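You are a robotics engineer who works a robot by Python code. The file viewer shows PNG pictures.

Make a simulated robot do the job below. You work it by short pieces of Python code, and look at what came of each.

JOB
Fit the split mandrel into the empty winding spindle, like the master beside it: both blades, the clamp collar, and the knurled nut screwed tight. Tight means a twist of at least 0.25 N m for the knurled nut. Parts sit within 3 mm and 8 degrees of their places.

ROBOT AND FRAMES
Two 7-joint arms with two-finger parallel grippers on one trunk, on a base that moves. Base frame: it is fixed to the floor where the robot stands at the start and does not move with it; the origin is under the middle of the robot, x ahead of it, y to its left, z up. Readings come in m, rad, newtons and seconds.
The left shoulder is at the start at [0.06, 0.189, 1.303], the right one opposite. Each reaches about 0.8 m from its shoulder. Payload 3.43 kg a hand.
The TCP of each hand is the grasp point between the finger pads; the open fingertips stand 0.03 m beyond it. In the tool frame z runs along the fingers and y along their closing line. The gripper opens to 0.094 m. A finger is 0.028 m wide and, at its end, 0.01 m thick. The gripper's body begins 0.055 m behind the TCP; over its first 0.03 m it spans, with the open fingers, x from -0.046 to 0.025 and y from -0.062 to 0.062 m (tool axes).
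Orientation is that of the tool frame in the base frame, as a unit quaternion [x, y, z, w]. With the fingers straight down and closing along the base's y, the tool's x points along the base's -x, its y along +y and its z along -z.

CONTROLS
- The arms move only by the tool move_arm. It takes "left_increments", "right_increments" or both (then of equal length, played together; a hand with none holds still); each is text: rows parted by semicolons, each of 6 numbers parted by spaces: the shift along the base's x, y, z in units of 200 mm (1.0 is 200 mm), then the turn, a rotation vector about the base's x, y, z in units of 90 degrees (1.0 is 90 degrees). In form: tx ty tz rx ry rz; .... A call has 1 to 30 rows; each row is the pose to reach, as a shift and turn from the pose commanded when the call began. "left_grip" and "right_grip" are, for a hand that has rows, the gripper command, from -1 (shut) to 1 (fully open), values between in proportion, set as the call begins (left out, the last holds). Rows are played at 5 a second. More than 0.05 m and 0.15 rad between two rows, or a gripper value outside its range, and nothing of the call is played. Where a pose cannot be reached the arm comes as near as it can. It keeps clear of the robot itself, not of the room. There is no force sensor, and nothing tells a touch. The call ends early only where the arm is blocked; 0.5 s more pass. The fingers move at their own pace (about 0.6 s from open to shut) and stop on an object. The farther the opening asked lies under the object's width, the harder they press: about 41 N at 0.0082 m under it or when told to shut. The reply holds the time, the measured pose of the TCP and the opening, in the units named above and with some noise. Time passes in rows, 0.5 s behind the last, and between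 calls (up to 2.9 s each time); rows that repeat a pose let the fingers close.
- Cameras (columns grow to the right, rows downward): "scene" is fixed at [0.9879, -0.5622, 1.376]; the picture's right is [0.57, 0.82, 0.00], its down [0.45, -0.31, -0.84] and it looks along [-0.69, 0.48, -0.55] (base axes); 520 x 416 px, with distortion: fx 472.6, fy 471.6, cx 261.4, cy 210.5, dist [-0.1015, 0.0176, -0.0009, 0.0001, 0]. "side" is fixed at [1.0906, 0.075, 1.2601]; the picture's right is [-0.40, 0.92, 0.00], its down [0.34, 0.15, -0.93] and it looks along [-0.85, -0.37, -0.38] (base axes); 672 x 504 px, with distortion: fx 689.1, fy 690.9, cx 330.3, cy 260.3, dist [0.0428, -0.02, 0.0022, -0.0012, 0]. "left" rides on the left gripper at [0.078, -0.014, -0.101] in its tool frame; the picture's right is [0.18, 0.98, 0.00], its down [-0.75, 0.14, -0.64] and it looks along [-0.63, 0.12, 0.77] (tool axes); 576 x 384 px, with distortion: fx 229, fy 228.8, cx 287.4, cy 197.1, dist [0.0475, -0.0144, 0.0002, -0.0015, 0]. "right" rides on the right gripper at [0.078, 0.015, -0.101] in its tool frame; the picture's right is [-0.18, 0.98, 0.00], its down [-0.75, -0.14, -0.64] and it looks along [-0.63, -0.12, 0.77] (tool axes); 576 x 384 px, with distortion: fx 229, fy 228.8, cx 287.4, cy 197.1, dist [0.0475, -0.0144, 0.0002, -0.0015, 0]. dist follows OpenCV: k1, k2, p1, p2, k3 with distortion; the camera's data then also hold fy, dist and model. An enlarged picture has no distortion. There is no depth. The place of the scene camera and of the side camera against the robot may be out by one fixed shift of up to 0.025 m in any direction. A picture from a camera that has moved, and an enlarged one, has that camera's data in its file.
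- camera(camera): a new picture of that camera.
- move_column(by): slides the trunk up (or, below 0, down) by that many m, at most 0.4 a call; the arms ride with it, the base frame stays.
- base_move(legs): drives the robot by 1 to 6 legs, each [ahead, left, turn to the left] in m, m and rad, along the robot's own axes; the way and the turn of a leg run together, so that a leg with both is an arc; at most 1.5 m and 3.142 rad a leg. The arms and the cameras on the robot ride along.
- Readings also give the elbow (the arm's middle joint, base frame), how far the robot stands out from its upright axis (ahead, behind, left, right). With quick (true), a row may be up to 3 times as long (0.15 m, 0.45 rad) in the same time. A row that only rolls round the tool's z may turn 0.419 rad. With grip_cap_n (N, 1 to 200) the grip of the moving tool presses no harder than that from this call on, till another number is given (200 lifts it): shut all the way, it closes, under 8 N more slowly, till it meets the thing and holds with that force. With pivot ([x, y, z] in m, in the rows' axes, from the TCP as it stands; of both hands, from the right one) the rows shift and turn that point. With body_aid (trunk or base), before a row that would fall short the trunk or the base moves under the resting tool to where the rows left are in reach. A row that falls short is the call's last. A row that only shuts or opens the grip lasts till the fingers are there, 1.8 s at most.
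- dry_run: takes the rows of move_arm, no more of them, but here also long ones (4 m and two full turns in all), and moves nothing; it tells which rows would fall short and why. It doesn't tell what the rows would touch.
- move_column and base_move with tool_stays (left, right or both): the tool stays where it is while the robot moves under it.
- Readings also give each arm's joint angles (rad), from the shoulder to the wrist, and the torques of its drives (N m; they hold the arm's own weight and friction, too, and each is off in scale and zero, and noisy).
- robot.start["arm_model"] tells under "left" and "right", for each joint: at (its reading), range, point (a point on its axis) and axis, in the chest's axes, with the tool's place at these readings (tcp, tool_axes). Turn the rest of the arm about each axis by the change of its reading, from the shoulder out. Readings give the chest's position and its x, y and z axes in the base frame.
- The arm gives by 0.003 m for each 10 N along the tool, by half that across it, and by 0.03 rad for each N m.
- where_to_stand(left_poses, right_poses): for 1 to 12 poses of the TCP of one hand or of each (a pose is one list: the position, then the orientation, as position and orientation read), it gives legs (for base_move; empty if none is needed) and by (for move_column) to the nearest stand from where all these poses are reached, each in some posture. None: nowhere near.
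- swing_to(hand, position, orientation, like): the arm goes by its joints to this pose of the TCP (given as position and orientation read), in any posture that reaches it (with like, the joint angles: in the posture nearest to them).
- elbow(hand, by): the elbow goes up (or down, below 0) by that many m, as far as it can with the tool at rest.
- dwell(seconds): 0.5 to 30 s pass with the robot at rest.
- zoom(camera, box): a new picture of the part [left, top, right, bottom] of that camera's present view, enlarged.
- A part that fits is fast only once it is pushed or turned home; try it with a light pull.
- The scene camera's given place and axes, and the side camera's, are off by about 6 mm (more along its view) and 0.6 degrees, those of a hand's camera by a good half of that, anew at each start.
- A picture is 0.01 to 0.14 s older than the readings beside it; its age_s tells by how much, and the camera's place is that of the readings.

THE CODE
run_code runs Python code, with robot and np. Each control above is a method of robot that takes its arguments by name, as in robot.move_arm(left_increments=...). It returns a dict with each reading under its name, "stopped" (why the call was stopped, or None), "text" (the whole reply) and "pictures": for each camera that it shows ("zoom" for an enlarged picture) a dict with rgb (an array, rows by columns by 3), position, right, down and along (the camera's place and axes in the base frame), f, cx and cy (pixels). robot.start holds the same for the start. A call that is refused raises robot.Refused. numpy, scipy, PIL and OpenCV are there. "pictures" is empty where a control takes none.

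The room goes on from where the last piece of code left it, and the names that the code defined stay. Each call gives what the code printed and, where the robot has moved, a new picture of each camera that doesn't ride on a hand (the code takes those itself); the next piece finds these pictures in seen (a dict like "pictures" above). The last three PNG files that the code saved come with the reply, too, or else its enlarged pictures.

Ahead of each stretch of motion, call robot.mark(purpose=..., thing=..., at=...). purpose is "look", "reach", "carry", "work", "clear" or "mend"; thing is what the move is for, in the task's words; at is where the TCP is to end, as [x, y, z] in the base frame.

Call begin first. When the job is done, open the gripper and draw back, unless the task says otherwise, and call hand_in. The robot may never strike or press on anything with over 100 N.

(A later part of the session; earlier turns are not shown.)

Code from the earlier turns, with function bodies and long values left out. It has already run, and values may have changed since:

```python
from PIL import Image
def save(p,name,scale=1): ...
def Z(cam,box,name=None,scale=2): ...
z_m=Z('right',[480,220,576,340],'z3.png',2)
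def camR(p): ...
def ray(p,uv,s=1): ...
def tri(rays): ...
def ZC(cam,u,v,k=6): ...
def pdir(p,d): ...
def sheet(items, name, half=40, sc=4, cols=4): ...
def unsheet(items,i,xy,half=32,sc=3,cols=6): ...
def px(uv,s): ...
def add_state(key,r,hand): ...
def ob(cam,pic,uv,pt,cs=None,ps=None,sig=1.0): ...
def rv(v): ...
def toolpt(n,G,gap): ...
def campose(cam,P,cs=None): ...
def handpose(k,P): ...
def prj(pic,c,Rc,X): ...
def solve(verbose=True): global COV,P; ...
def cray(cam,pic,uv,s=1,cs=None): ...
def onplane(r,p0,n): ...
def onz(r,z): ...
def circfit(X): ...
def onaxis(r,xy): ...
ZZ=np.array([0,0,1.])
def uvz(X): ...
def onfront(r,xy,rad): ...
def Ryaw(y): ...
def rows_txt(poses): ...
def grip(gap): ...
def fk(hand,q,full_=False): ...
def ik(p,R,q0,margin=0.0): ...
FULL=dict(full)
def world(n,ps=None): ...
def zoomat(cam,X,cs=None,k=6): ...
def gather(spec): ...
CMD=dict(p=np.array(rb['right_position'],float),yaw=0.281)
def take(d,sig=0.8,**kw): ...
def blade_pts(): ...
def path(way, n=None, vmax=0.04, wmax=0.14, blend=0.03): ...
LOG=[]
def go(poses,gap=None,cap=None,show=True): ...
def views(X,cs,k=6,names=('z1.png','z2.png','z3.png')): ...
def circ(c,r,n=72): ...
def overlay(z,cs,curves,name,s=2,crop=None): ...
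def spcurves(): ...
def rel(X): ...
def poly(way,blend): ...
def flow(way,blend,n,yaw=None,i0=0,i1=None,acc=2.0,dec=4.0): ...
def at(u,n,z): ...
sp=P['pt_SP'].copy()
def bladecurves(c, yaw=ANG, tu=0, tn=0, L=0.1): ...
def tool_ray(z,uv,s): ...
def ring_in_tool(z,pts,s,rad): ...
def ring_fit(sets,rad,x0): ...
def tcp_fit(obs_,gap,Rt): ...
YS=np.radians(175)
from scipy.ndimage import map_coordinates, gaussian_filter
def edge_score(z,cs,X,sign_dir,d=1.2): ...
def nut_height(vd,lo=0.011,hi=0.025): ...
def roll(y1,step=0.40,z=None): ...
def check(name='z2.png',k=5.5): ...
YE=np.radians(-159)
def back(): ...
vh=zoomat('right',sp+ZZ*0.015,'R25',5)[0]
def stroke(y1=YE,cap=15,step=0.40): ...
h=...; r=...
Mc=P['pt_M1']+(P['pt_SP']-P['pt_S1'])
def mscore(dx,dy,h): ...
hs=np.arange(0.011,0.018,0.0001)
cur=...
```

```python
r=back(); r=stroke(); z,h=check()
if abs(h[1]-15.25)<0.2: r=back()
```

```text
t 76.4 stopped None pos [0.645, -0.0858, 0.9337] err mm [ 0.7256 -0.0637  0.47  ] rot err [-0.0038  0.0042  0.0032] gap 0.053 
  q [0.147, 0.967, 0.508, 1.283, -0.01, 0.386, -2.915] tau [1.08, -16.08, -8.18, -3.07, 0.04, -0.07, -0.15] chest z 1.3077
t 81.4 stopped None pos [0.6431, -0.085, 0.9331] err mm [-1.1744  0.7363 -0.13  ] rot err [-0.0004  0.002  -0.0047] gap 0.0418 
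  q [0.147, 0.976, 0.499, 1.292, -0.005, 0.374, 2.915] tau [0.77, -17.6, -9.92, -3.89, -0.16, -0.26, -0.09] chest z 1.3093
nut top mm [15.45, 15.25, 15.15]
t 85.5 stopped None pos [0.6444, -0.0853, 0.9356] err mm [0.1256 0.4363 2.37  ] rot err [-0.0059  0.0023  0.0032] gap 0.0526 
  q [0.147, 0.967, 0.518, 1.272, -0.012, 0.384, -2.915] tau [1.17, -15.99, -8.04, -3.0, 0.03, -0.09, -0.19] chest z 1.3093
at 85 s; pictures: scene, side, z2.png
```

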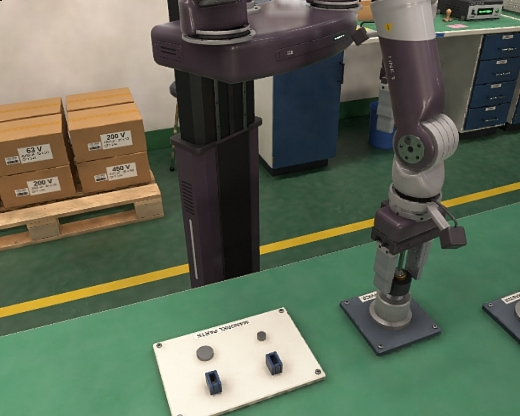

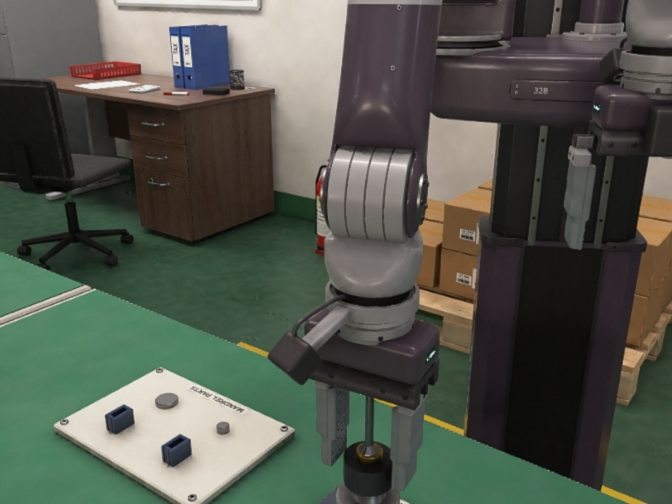

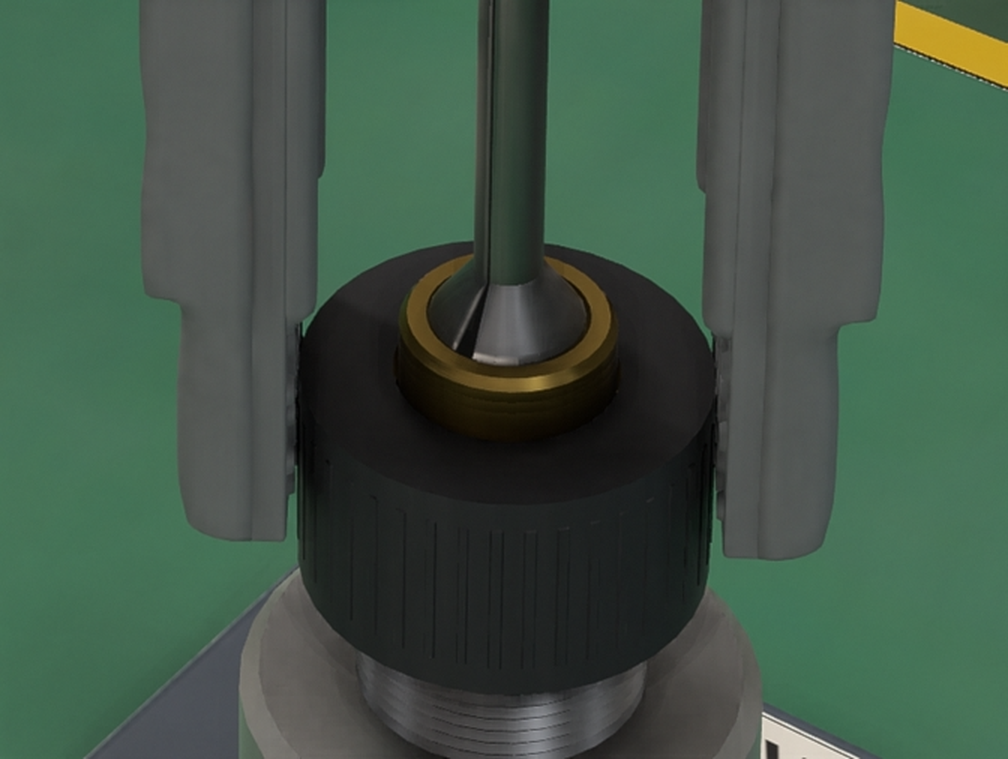

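```python
base=np.mean([rr['right_joint torques'][6] for c,y,rr in LOG]); print('idle wrist torque',base,np.std([rr['right_joint torques'][6] for c,y,rr in LOG]))
HP=[]
def handpic():
    z=robot.zoom(camera='right',box=[235,105,350,182])['pictures']['zoom']; HP.append(z); return z
def twist(r): return r['right_joint torques'][6]-base
r=stroke(YS-2.8,cap=16); z,h=check(None); handpic(); print('twist',twist(r))
while twist(r)<0.14 and CMD['yaw']>YE+0.05:
    r=go(roll(max(YE,CMD['yaw']-0.76))); z,h=check(None); handpic(); print('twist',twist(r))
save(z,'z2.png',1.5)
im=Image.new('RGB',(576*3,384*2))
for i,q in enumerate(HP[-6:]): im.paste(Image.fromarray(q['rgb']),((i%3)*576,(i//3)*384))
im.point(lambda v:int(255*(v/255)**0.6)).save('s.png')
```

```text
idle wrist torque -0.1654054054054054 0.03268147624726446
t 88.5 stopped None pos [0.6447, -0.0849, 0.936] err mm [0.4256 0.8363 2.77  ] rot err [-0.0003  0.002   0.0043] gap 0.0417 
  q [0.148, 0.979, 0.492, 1.29, 0.003, 0.38, -0.134] tau [1.52, -16.38, -7.96, -2.76, 0.18, -0.07, 0.02] chest z 1.3094
nut top mm [15.05, 14.8, 14.75]
twist 0.1854054054054054
at 88 s; pictures: scene, side, z2.png, s.png
```

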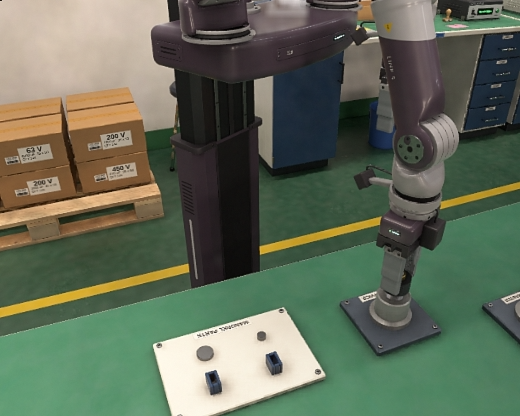

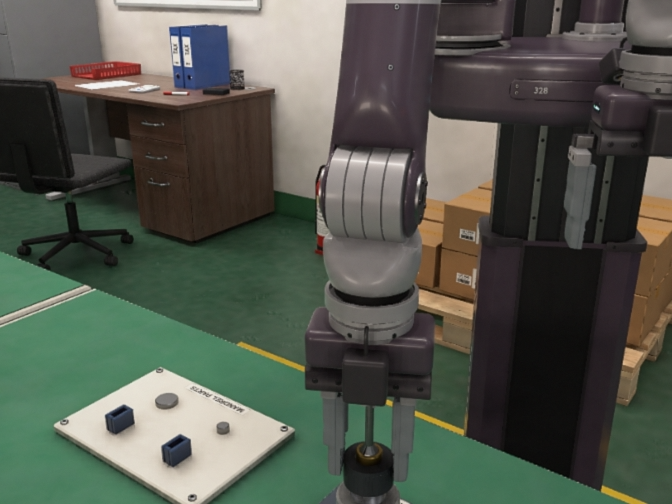

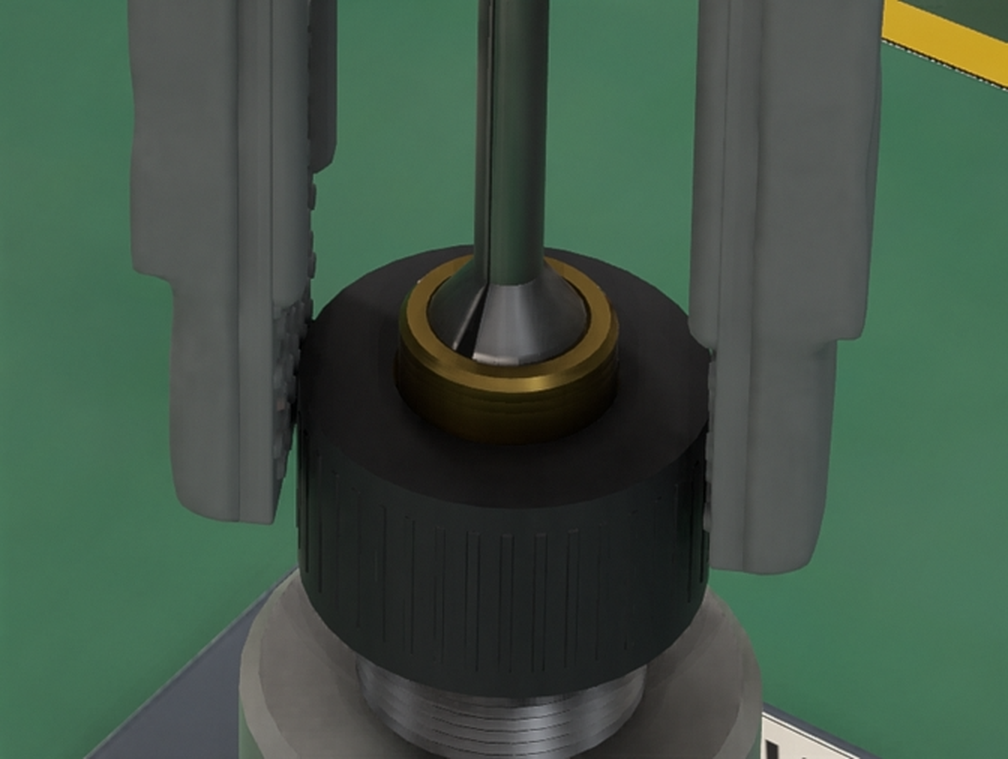

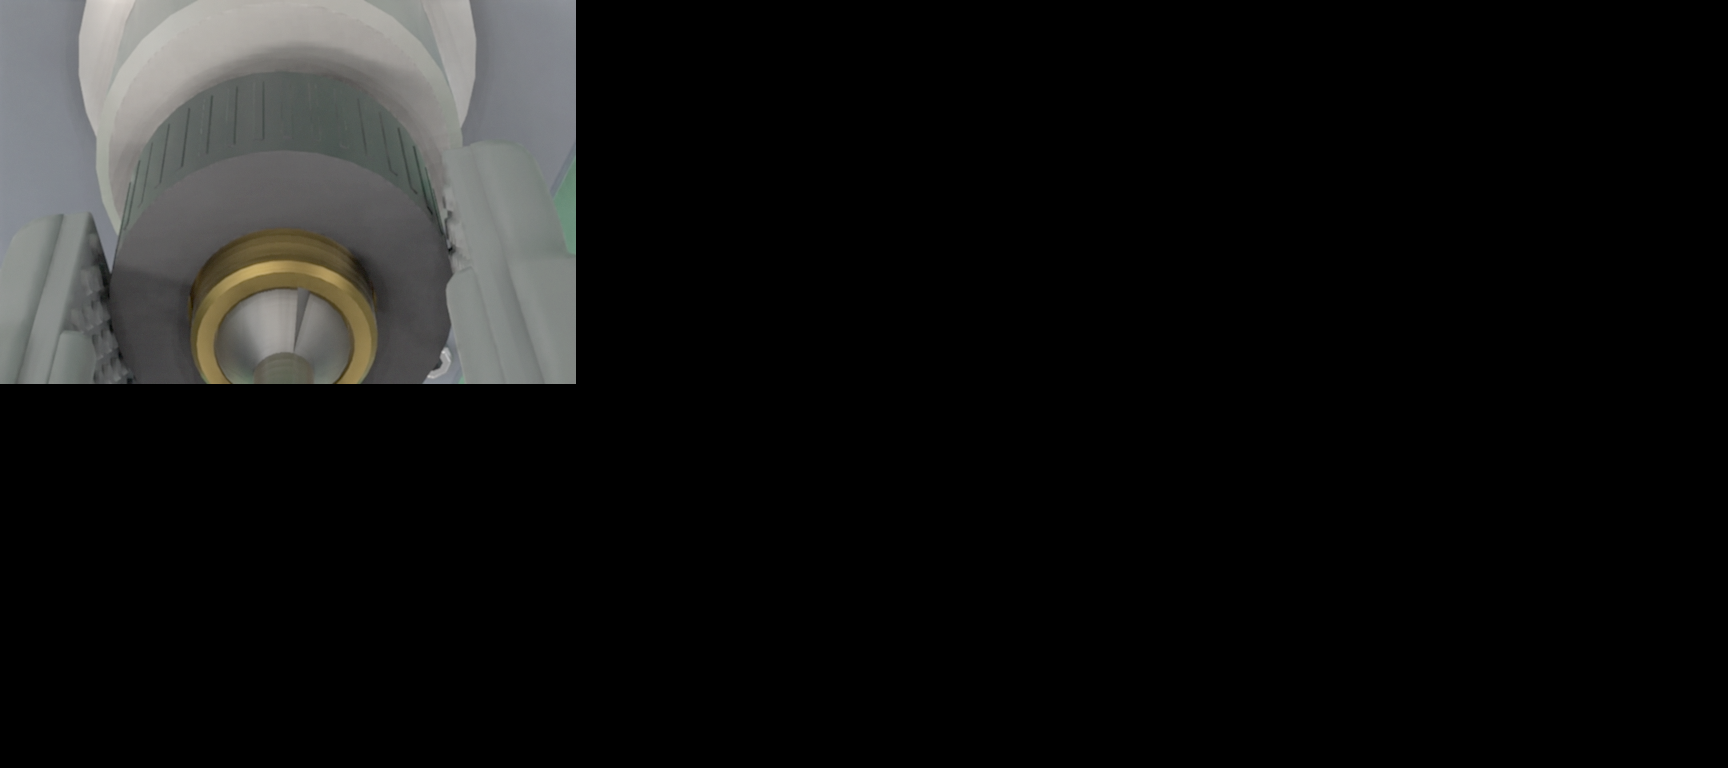

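```python
p0=CMD['p'].copy(); y0=CMD['yaw']
r=go([(p0,y0),(p0,y0-0.05),(p0,y0-0.10)],gap=0.0,cap=32); z,h=check(); handpic(); print('twist',twist(r))
im=Image.new('RGB',(576*2,384))
for i,q in enumerate(HP[-2:]): im.paste(Image.fromarray(q['rgb']),(i*576,0))
im.point(lambda v:int(255*(v/255)**0.6)).resize((1728,576),Image.LANCZOS).save('s.png')
```

```text
t 89.3 stopped None pos [0.6447, -0.0851, 0.936] err mm [0.4256 0.6363 2.77  ] rot err [0.004  0.0003 0.0118] gap 0.0413 
  q [0.15, 0.976, 0.496, 1.293, 0.005, 0.375, -0.042] tau [2.0, -15.08, -7.22, -2.05, 0.41, 0.34, 0.02] chest z 1.31
nut top mm [15.05, 14.8, 14.75]
twist 0.1854054054054054
at 89 s; pictures: scene, side, z2.png, s.png
```

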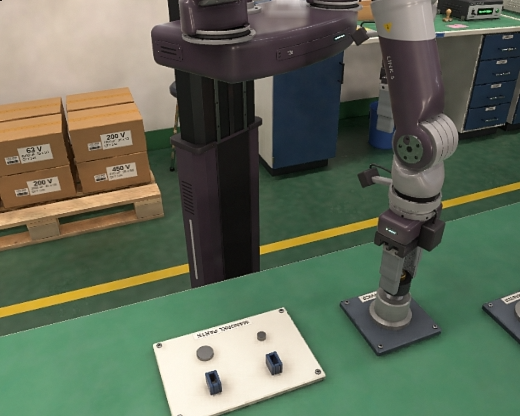

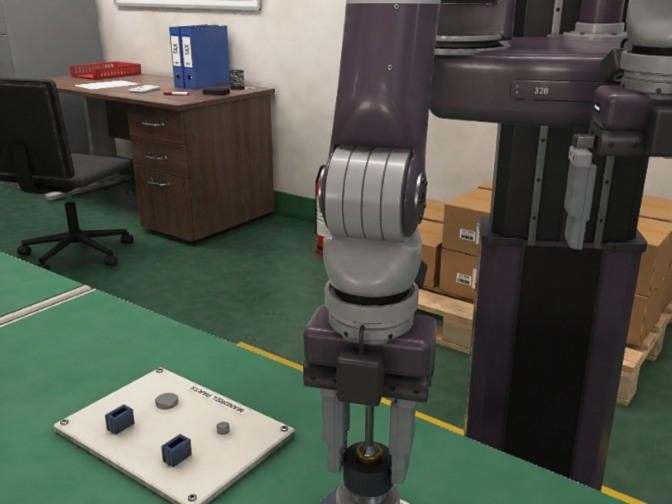

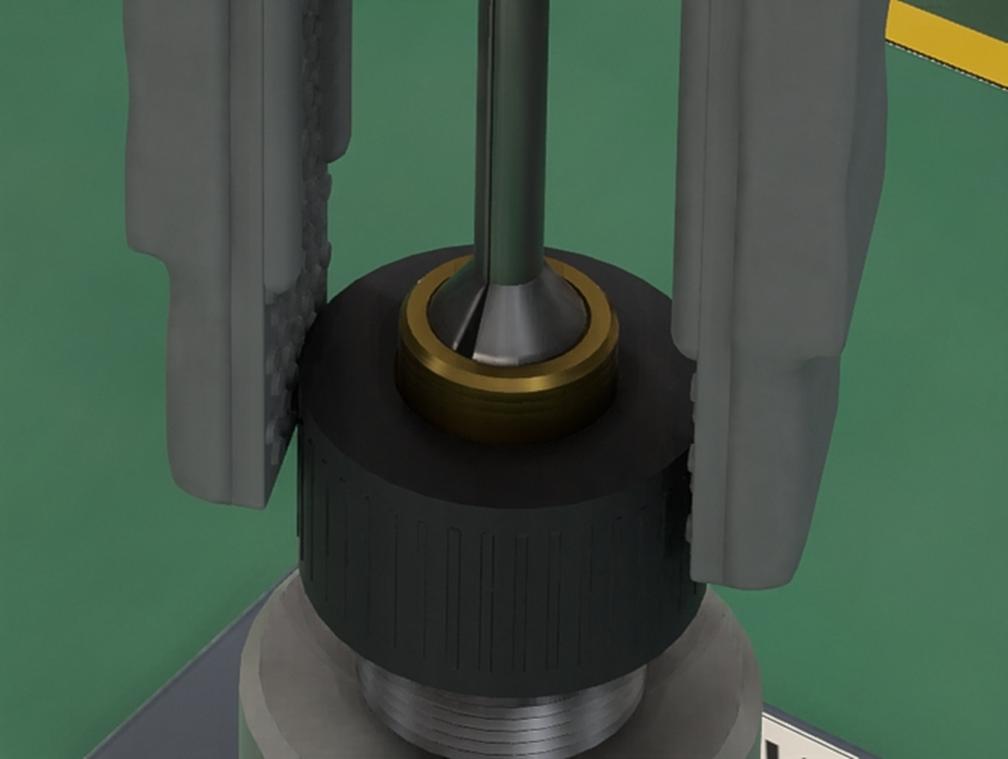

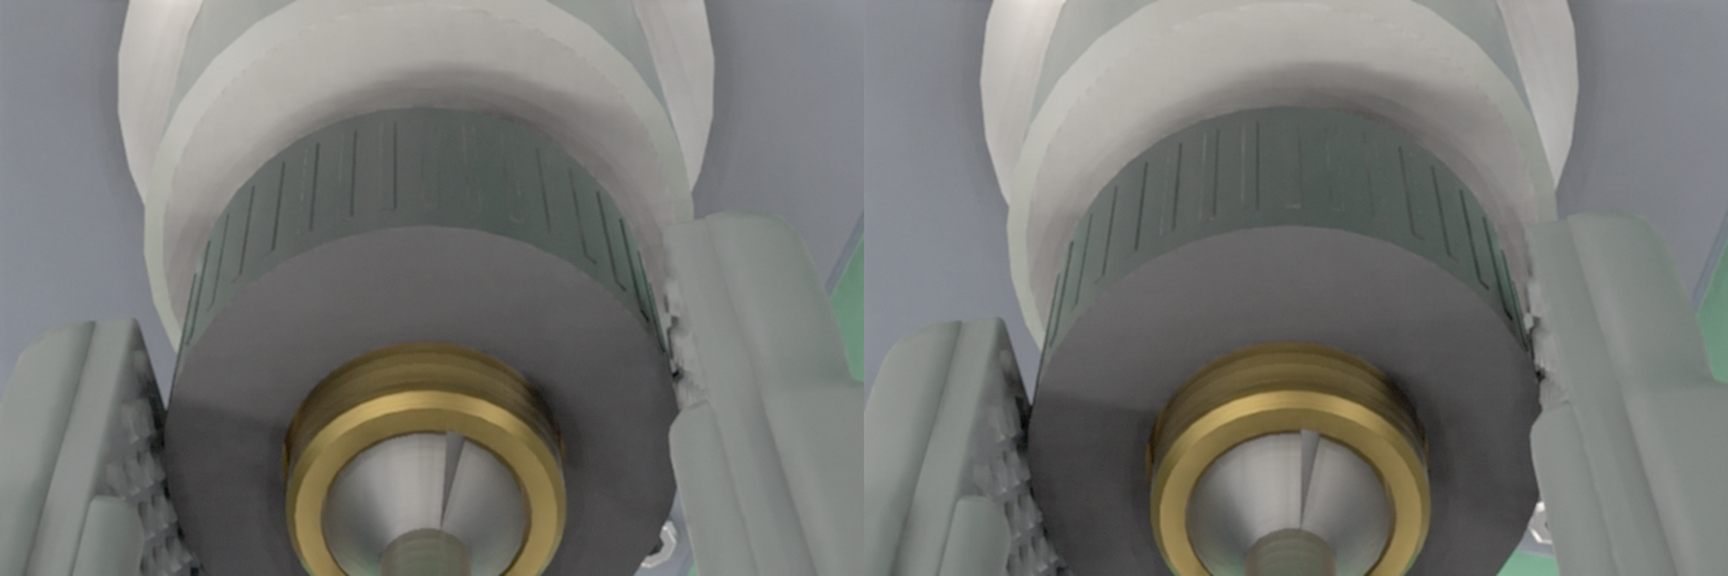

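```python
ZS=[z]
for i in range(3):
    y0=CMD['yaw']; r=go([(p0,y0-0.06),(p0,y0-0.12)]); z,h=check(); ZS.append(z); handpic(); print('twist',twist(r))
    if twist(r)>0.42: break
im=Image.new('RGB',(400*4,200*2))
for i,q in enumerate(HP[-4:]): im.paste(Image.fromarray(q['rgb']).crop((90,50,490,250)),(i*400,0))
for i,q in enumerate(ZS[-4:]): im.paste(Image.fromarray(q['rgb']).crop((140,280,540,480)),(i*400,200))
im.point(lambda v:int(255*(v/255)**0.55)).save('s.png')
```

```text
t 89.9 stopped None pos [0.6446, -0.0852, 0.936] err mm [0.3256 0.5363 2.77  ] rot err [0.004  0.0001 0.0097] gap 0.0413 
  q [0.15, 0.976, 0.496, 1.293, 0.007, 0.374, 0.075] tau [1.88, -15.46, -7.32, -1.99, 0.13, 0.34, 0.25] chest z 1.31
nut top mm [14.95, 14.8, 14.7]
twist 0.4154054054054054
t 90.6 stopped None pos [0.6431, -0.0833, 0.934] err mm [-1.1744  2.4363  0.77  ] rot err [0.0061 0.0017 0.0116] gap 0.0418 
  q [0.152, 0.976, 0.497, 1.295, 0.012, 0.375, 0.19] tau [2.37, -15.62, -8.2, -2.78, 0.11, 0.05, 0.18] chest z 1.31
nut top mm [15.05, 14.75, 14.7]
twist 0.34540540540540543
t 91.4 stopped None pos [0.6433, -0.0832, 0.9341] err mm [-0.9744  2.5363  0.87  ] rot err [-0.0002 -0.002  -0.0006] gap 0.0414 
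  q [0.148, 0.972, 0.499, 1.299, 0.002, 0.37, 0.335] tau [0.88, -16.63, -8.78, -3.25, 0.14, 0.1, 0.0] chest z 1.31
nut top mm [14.9, 14.75, 14.7]
twist 0.1654054054054054
at 91 s; pictures: scene, side, z2.png, s.png
```

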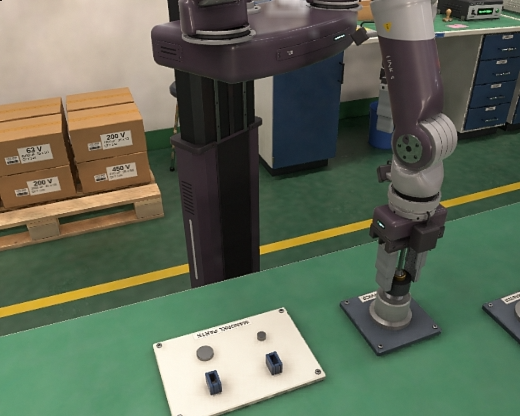

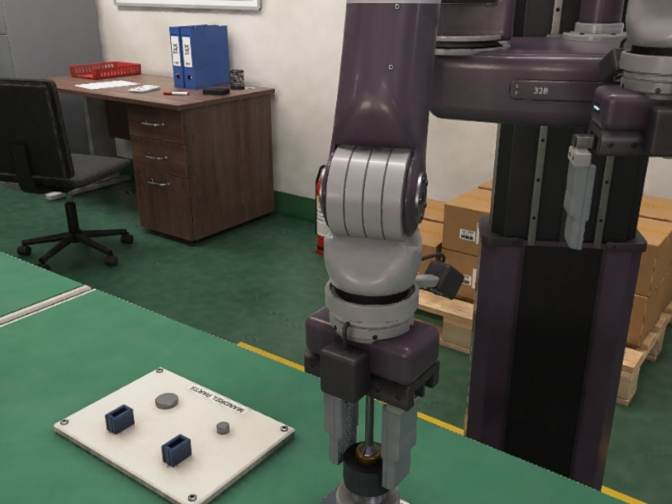

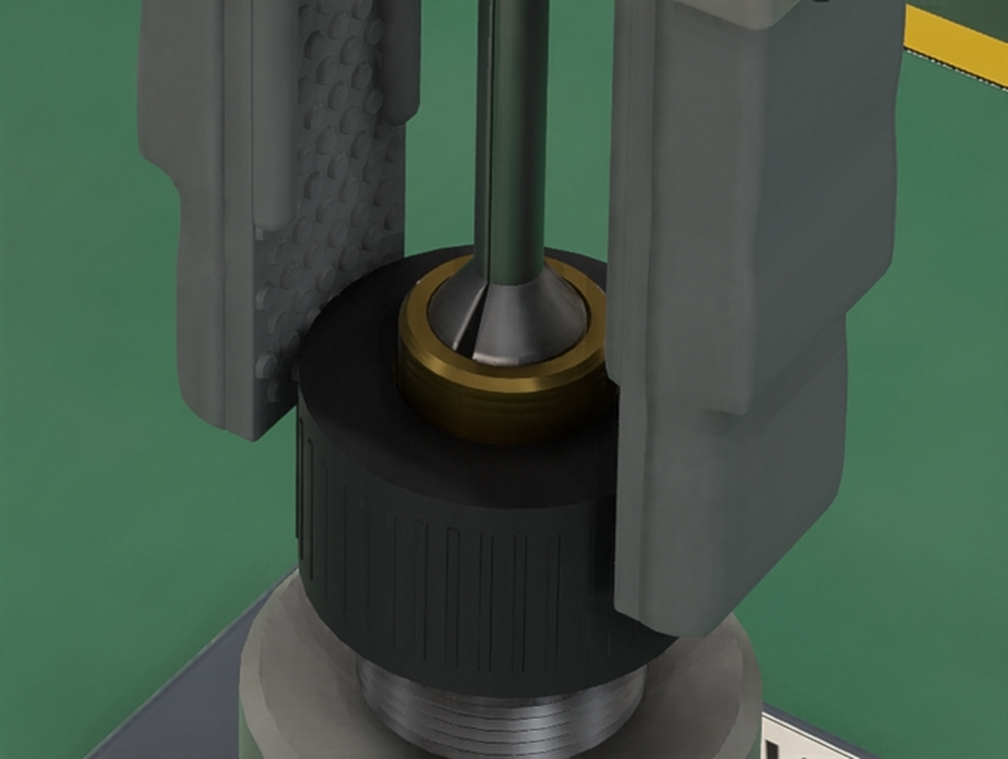

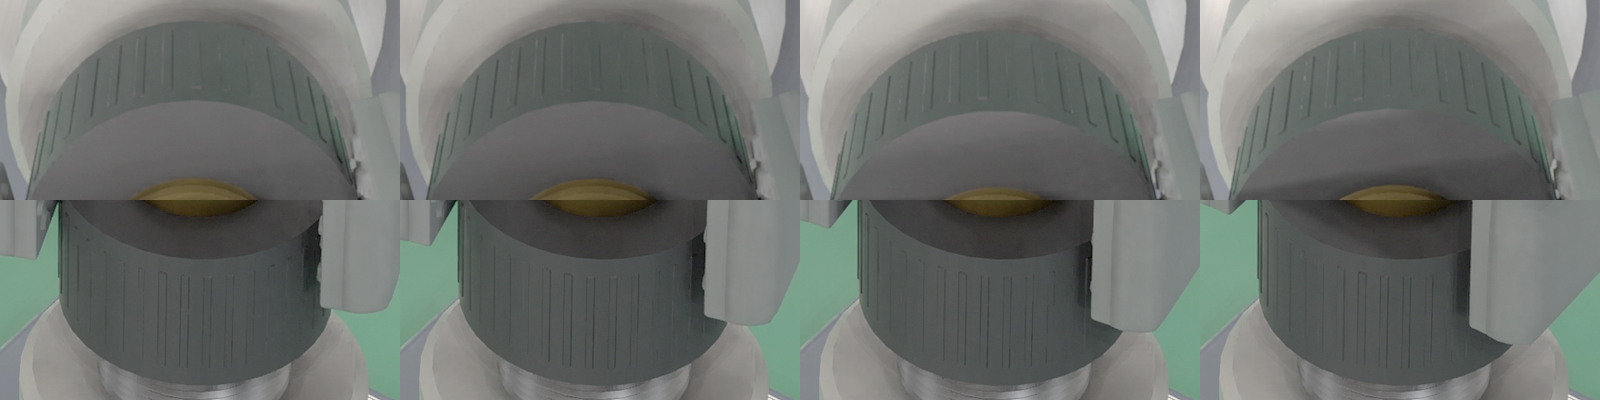

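```python
def unwrap(z,a0=-50,a1=15):
    c,Rc=campose('side',P); az=np.arctan2(*(c-sp)[[1,0]]); A=np.radians(np.arange(a0,a1,0.1)); H=np.linspace(0.011,-0.005,60)
    g=z['rgb'].astype(float).mean(2); out=[]
    for h_ in H:
        uv=prj(z,c,Rc,sp+np.stack([0.021*np.cos(az+A),0.021*np.sin(az+A),h_+0*A],1)); out.append(map_coordinates(g,[uv[:,1],uv[:,0]],order=3))
    return np.degrees(A),np.array(out)
from scipy.ndimage import gaussian_filter1d
rows=[];prof=[]
for z in ZS:
    A,I=unwrap(z); p=I.mean(0); p=p-gaussian_filter1d(p,25); prof.append(p); rows.append(np.clip((I-gaussian_filter1d(I,40,axis=1))*18+128,0,255)); rows.append(np.zeros((4,len(A))))
Image.fromarray(np.vstack(rows).astype(np.uint8)).resize((1300,512)).save('s.png')
for a,b in zip(prof[:-1],prof[1:]):
    sh=np.arange(-100,30); cc=[np.dot(a[110:-40],np.roll(b,-s)[110:-40]) for s in sh]; o=np.argsort(cc)[::-1]
    from scipy.signal import find_peaks
    pk=find_peaks(cc)[0]; print([(sh[i]/10,round(cc[i],1)) for i in pk if cc[i]>0])
```

```text
[(np.float64(-9.9), np.float64(423.6)), (np.float64(-6.8), np.float64(1986.6)), (np.float64(-3.6), np.float64(913.1)), (np.float64(-0.8), np.float64(504.5)), (np.float64(2.3), np.float64(1835.6))]
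[(np.float64(-8.2), np.float64(664.9)), (np.float64(-5.4), np.float64(899.1)), (np.float64(-2.3), np.float64(2431.3)), (np.float64(0.8), np.float64(663.0))]
[(np.float64(-9.3), np.float64(1747.2)), (np.float64(-6.2), np.float64(690.6)), (np.float64(-3.3), np.float64(734.4)), (np.float64(-0.2), np.float64(2258.3))]
at 91 s; pictures: s.png
```

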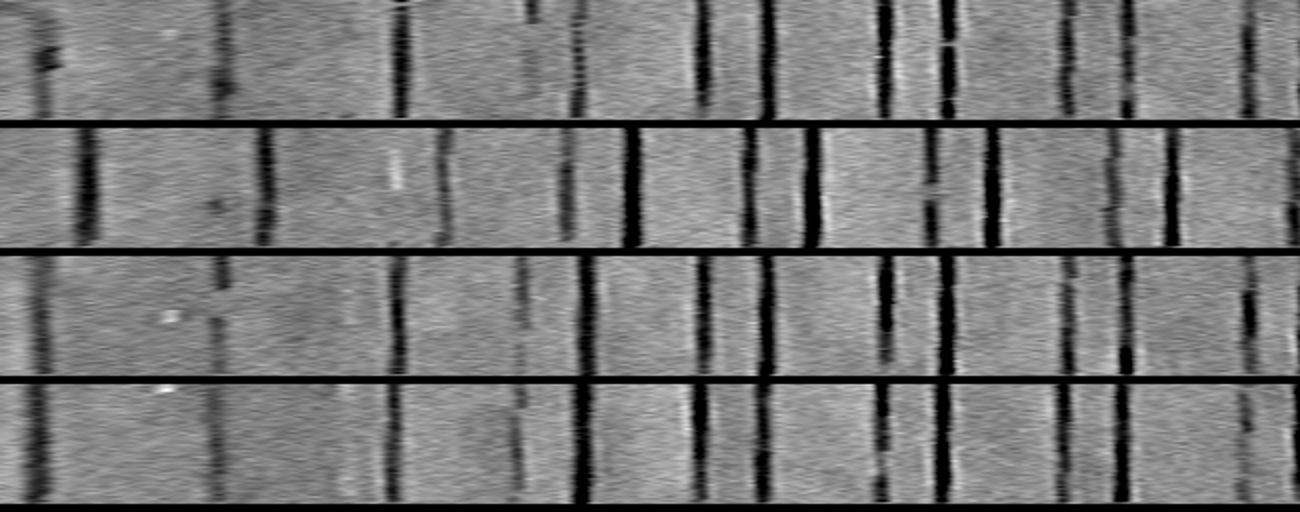

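```python
c0=CMD['p'].copy(); y0=CMD['yaw']
t=np.array([0.56,-0.17,1.085])
ps_=[(c0,y0)]+flow([c0+ZZ*0.125,t],[0.025],9,acc=2,dec=3)
robot.mark(purpose='clear',thing='knurled nut',at=t.tolist())
r=go(ps_,gap=0.094,cap=200); add_state('R30',r,'right')
z,h=check(None); ZS.append(z)
A,I=unwrap(z); p=I.mean(0); p=p-gaussian_filter1d(p,25); a=prof[-1]
sh=np.arange(-45,45); cc=[np.dot(a[60:-60],np.roll(p,-s)[60:-60]) for s in sh]; print('nut turned since tightening, deg',sh[np.argmax(cc)]/10)
vs=zoomat('scene',sp+ZZ*0.03,None,4.5)[0]; vd=zoomat('side',sp+ZZ*0.04,None,4)[0]; save(vs,'z1.png',2); save(vd,'z2.png',1.5)
FULL['right']=robot.camera(camera='right')['pictures']['right']; save(FULL['right'],'r.png',2)
```

```text
max step 0.03478330250134054 0.0
t 94.3 stopped None pos [0.559, -0.1693, 1.0867] err mm [-1.   0.7  1.7] rot err [ 0.002  -0.0002 -0.0006] gap 0.094 
  q [0.365, 0.344, 0.569, 1.833, 0.005, 0.394, 0.113] tau [0.49, -11.13, -8.04, -3.27, -0.09, 0.1, -0.16] chest z 1.3088
nut top mm [14.9, 14.7, 14.7]
nut turned since tightening, deg 0.0
at 94 s; pictures: scene, side, z1.png, z2.png, r.png
```

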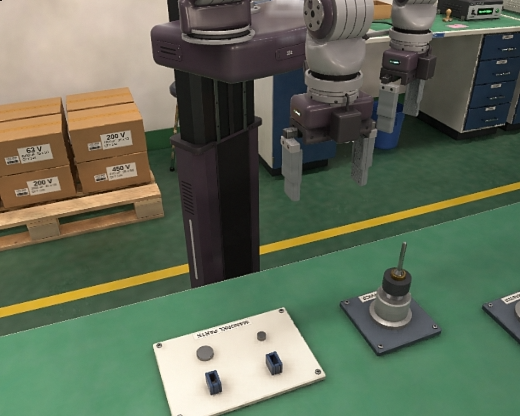

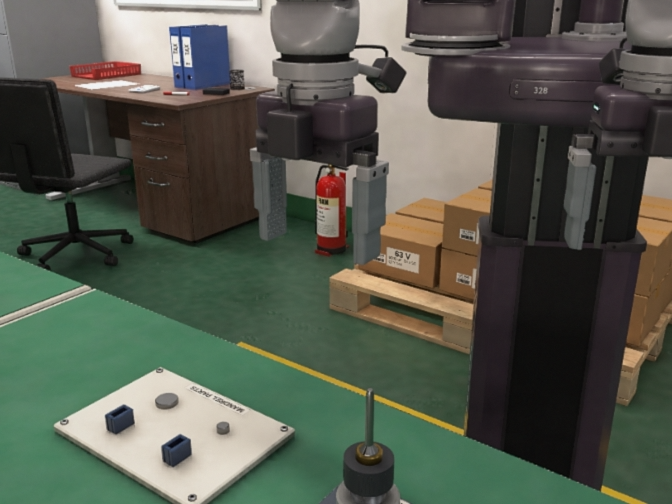

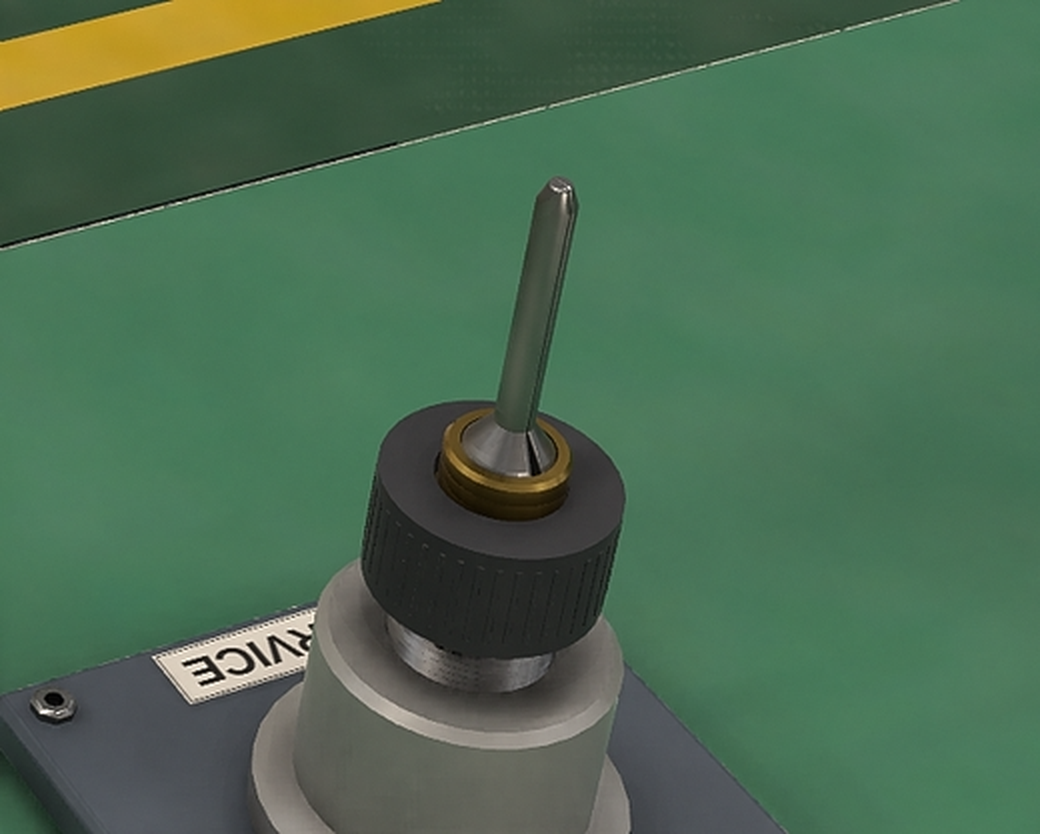

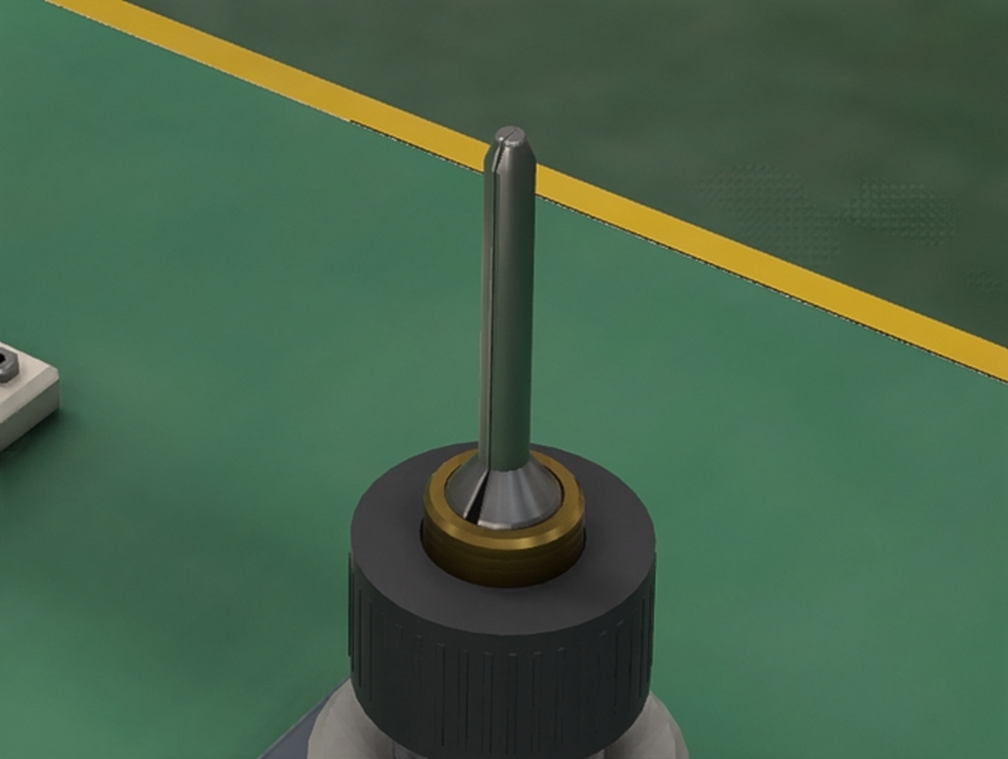

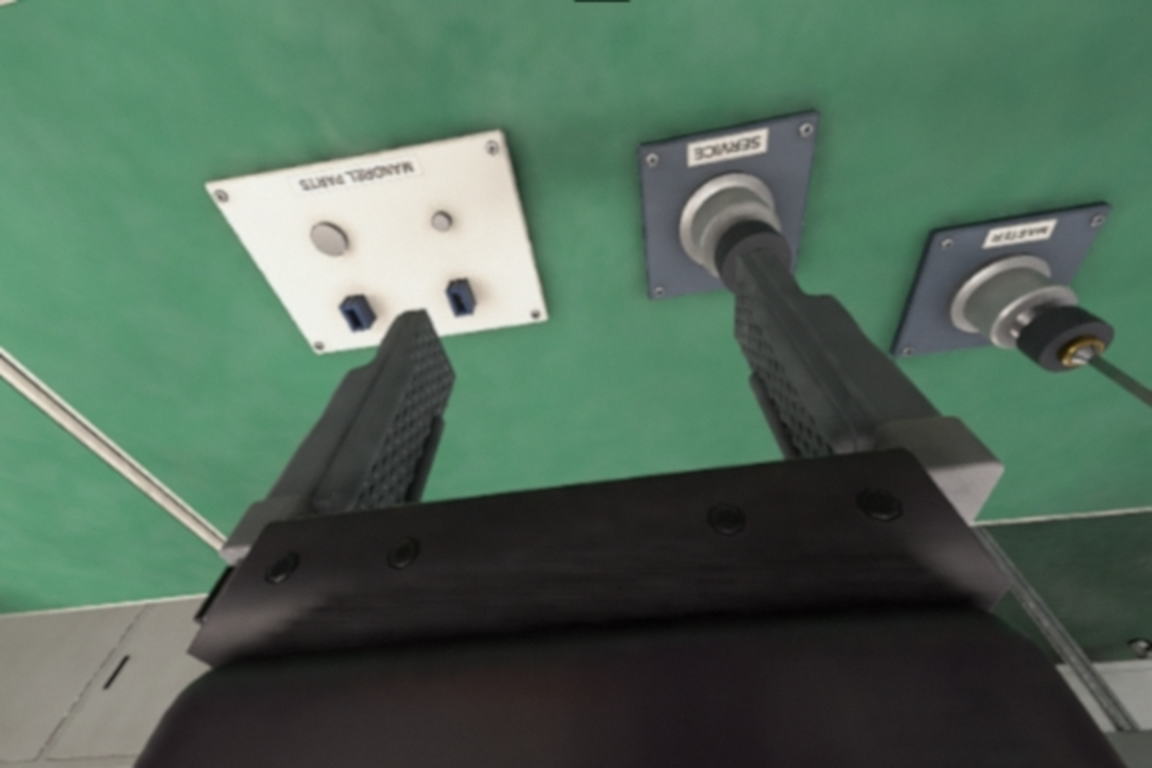

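Request:
hand_in()

```text
Handed in.
```

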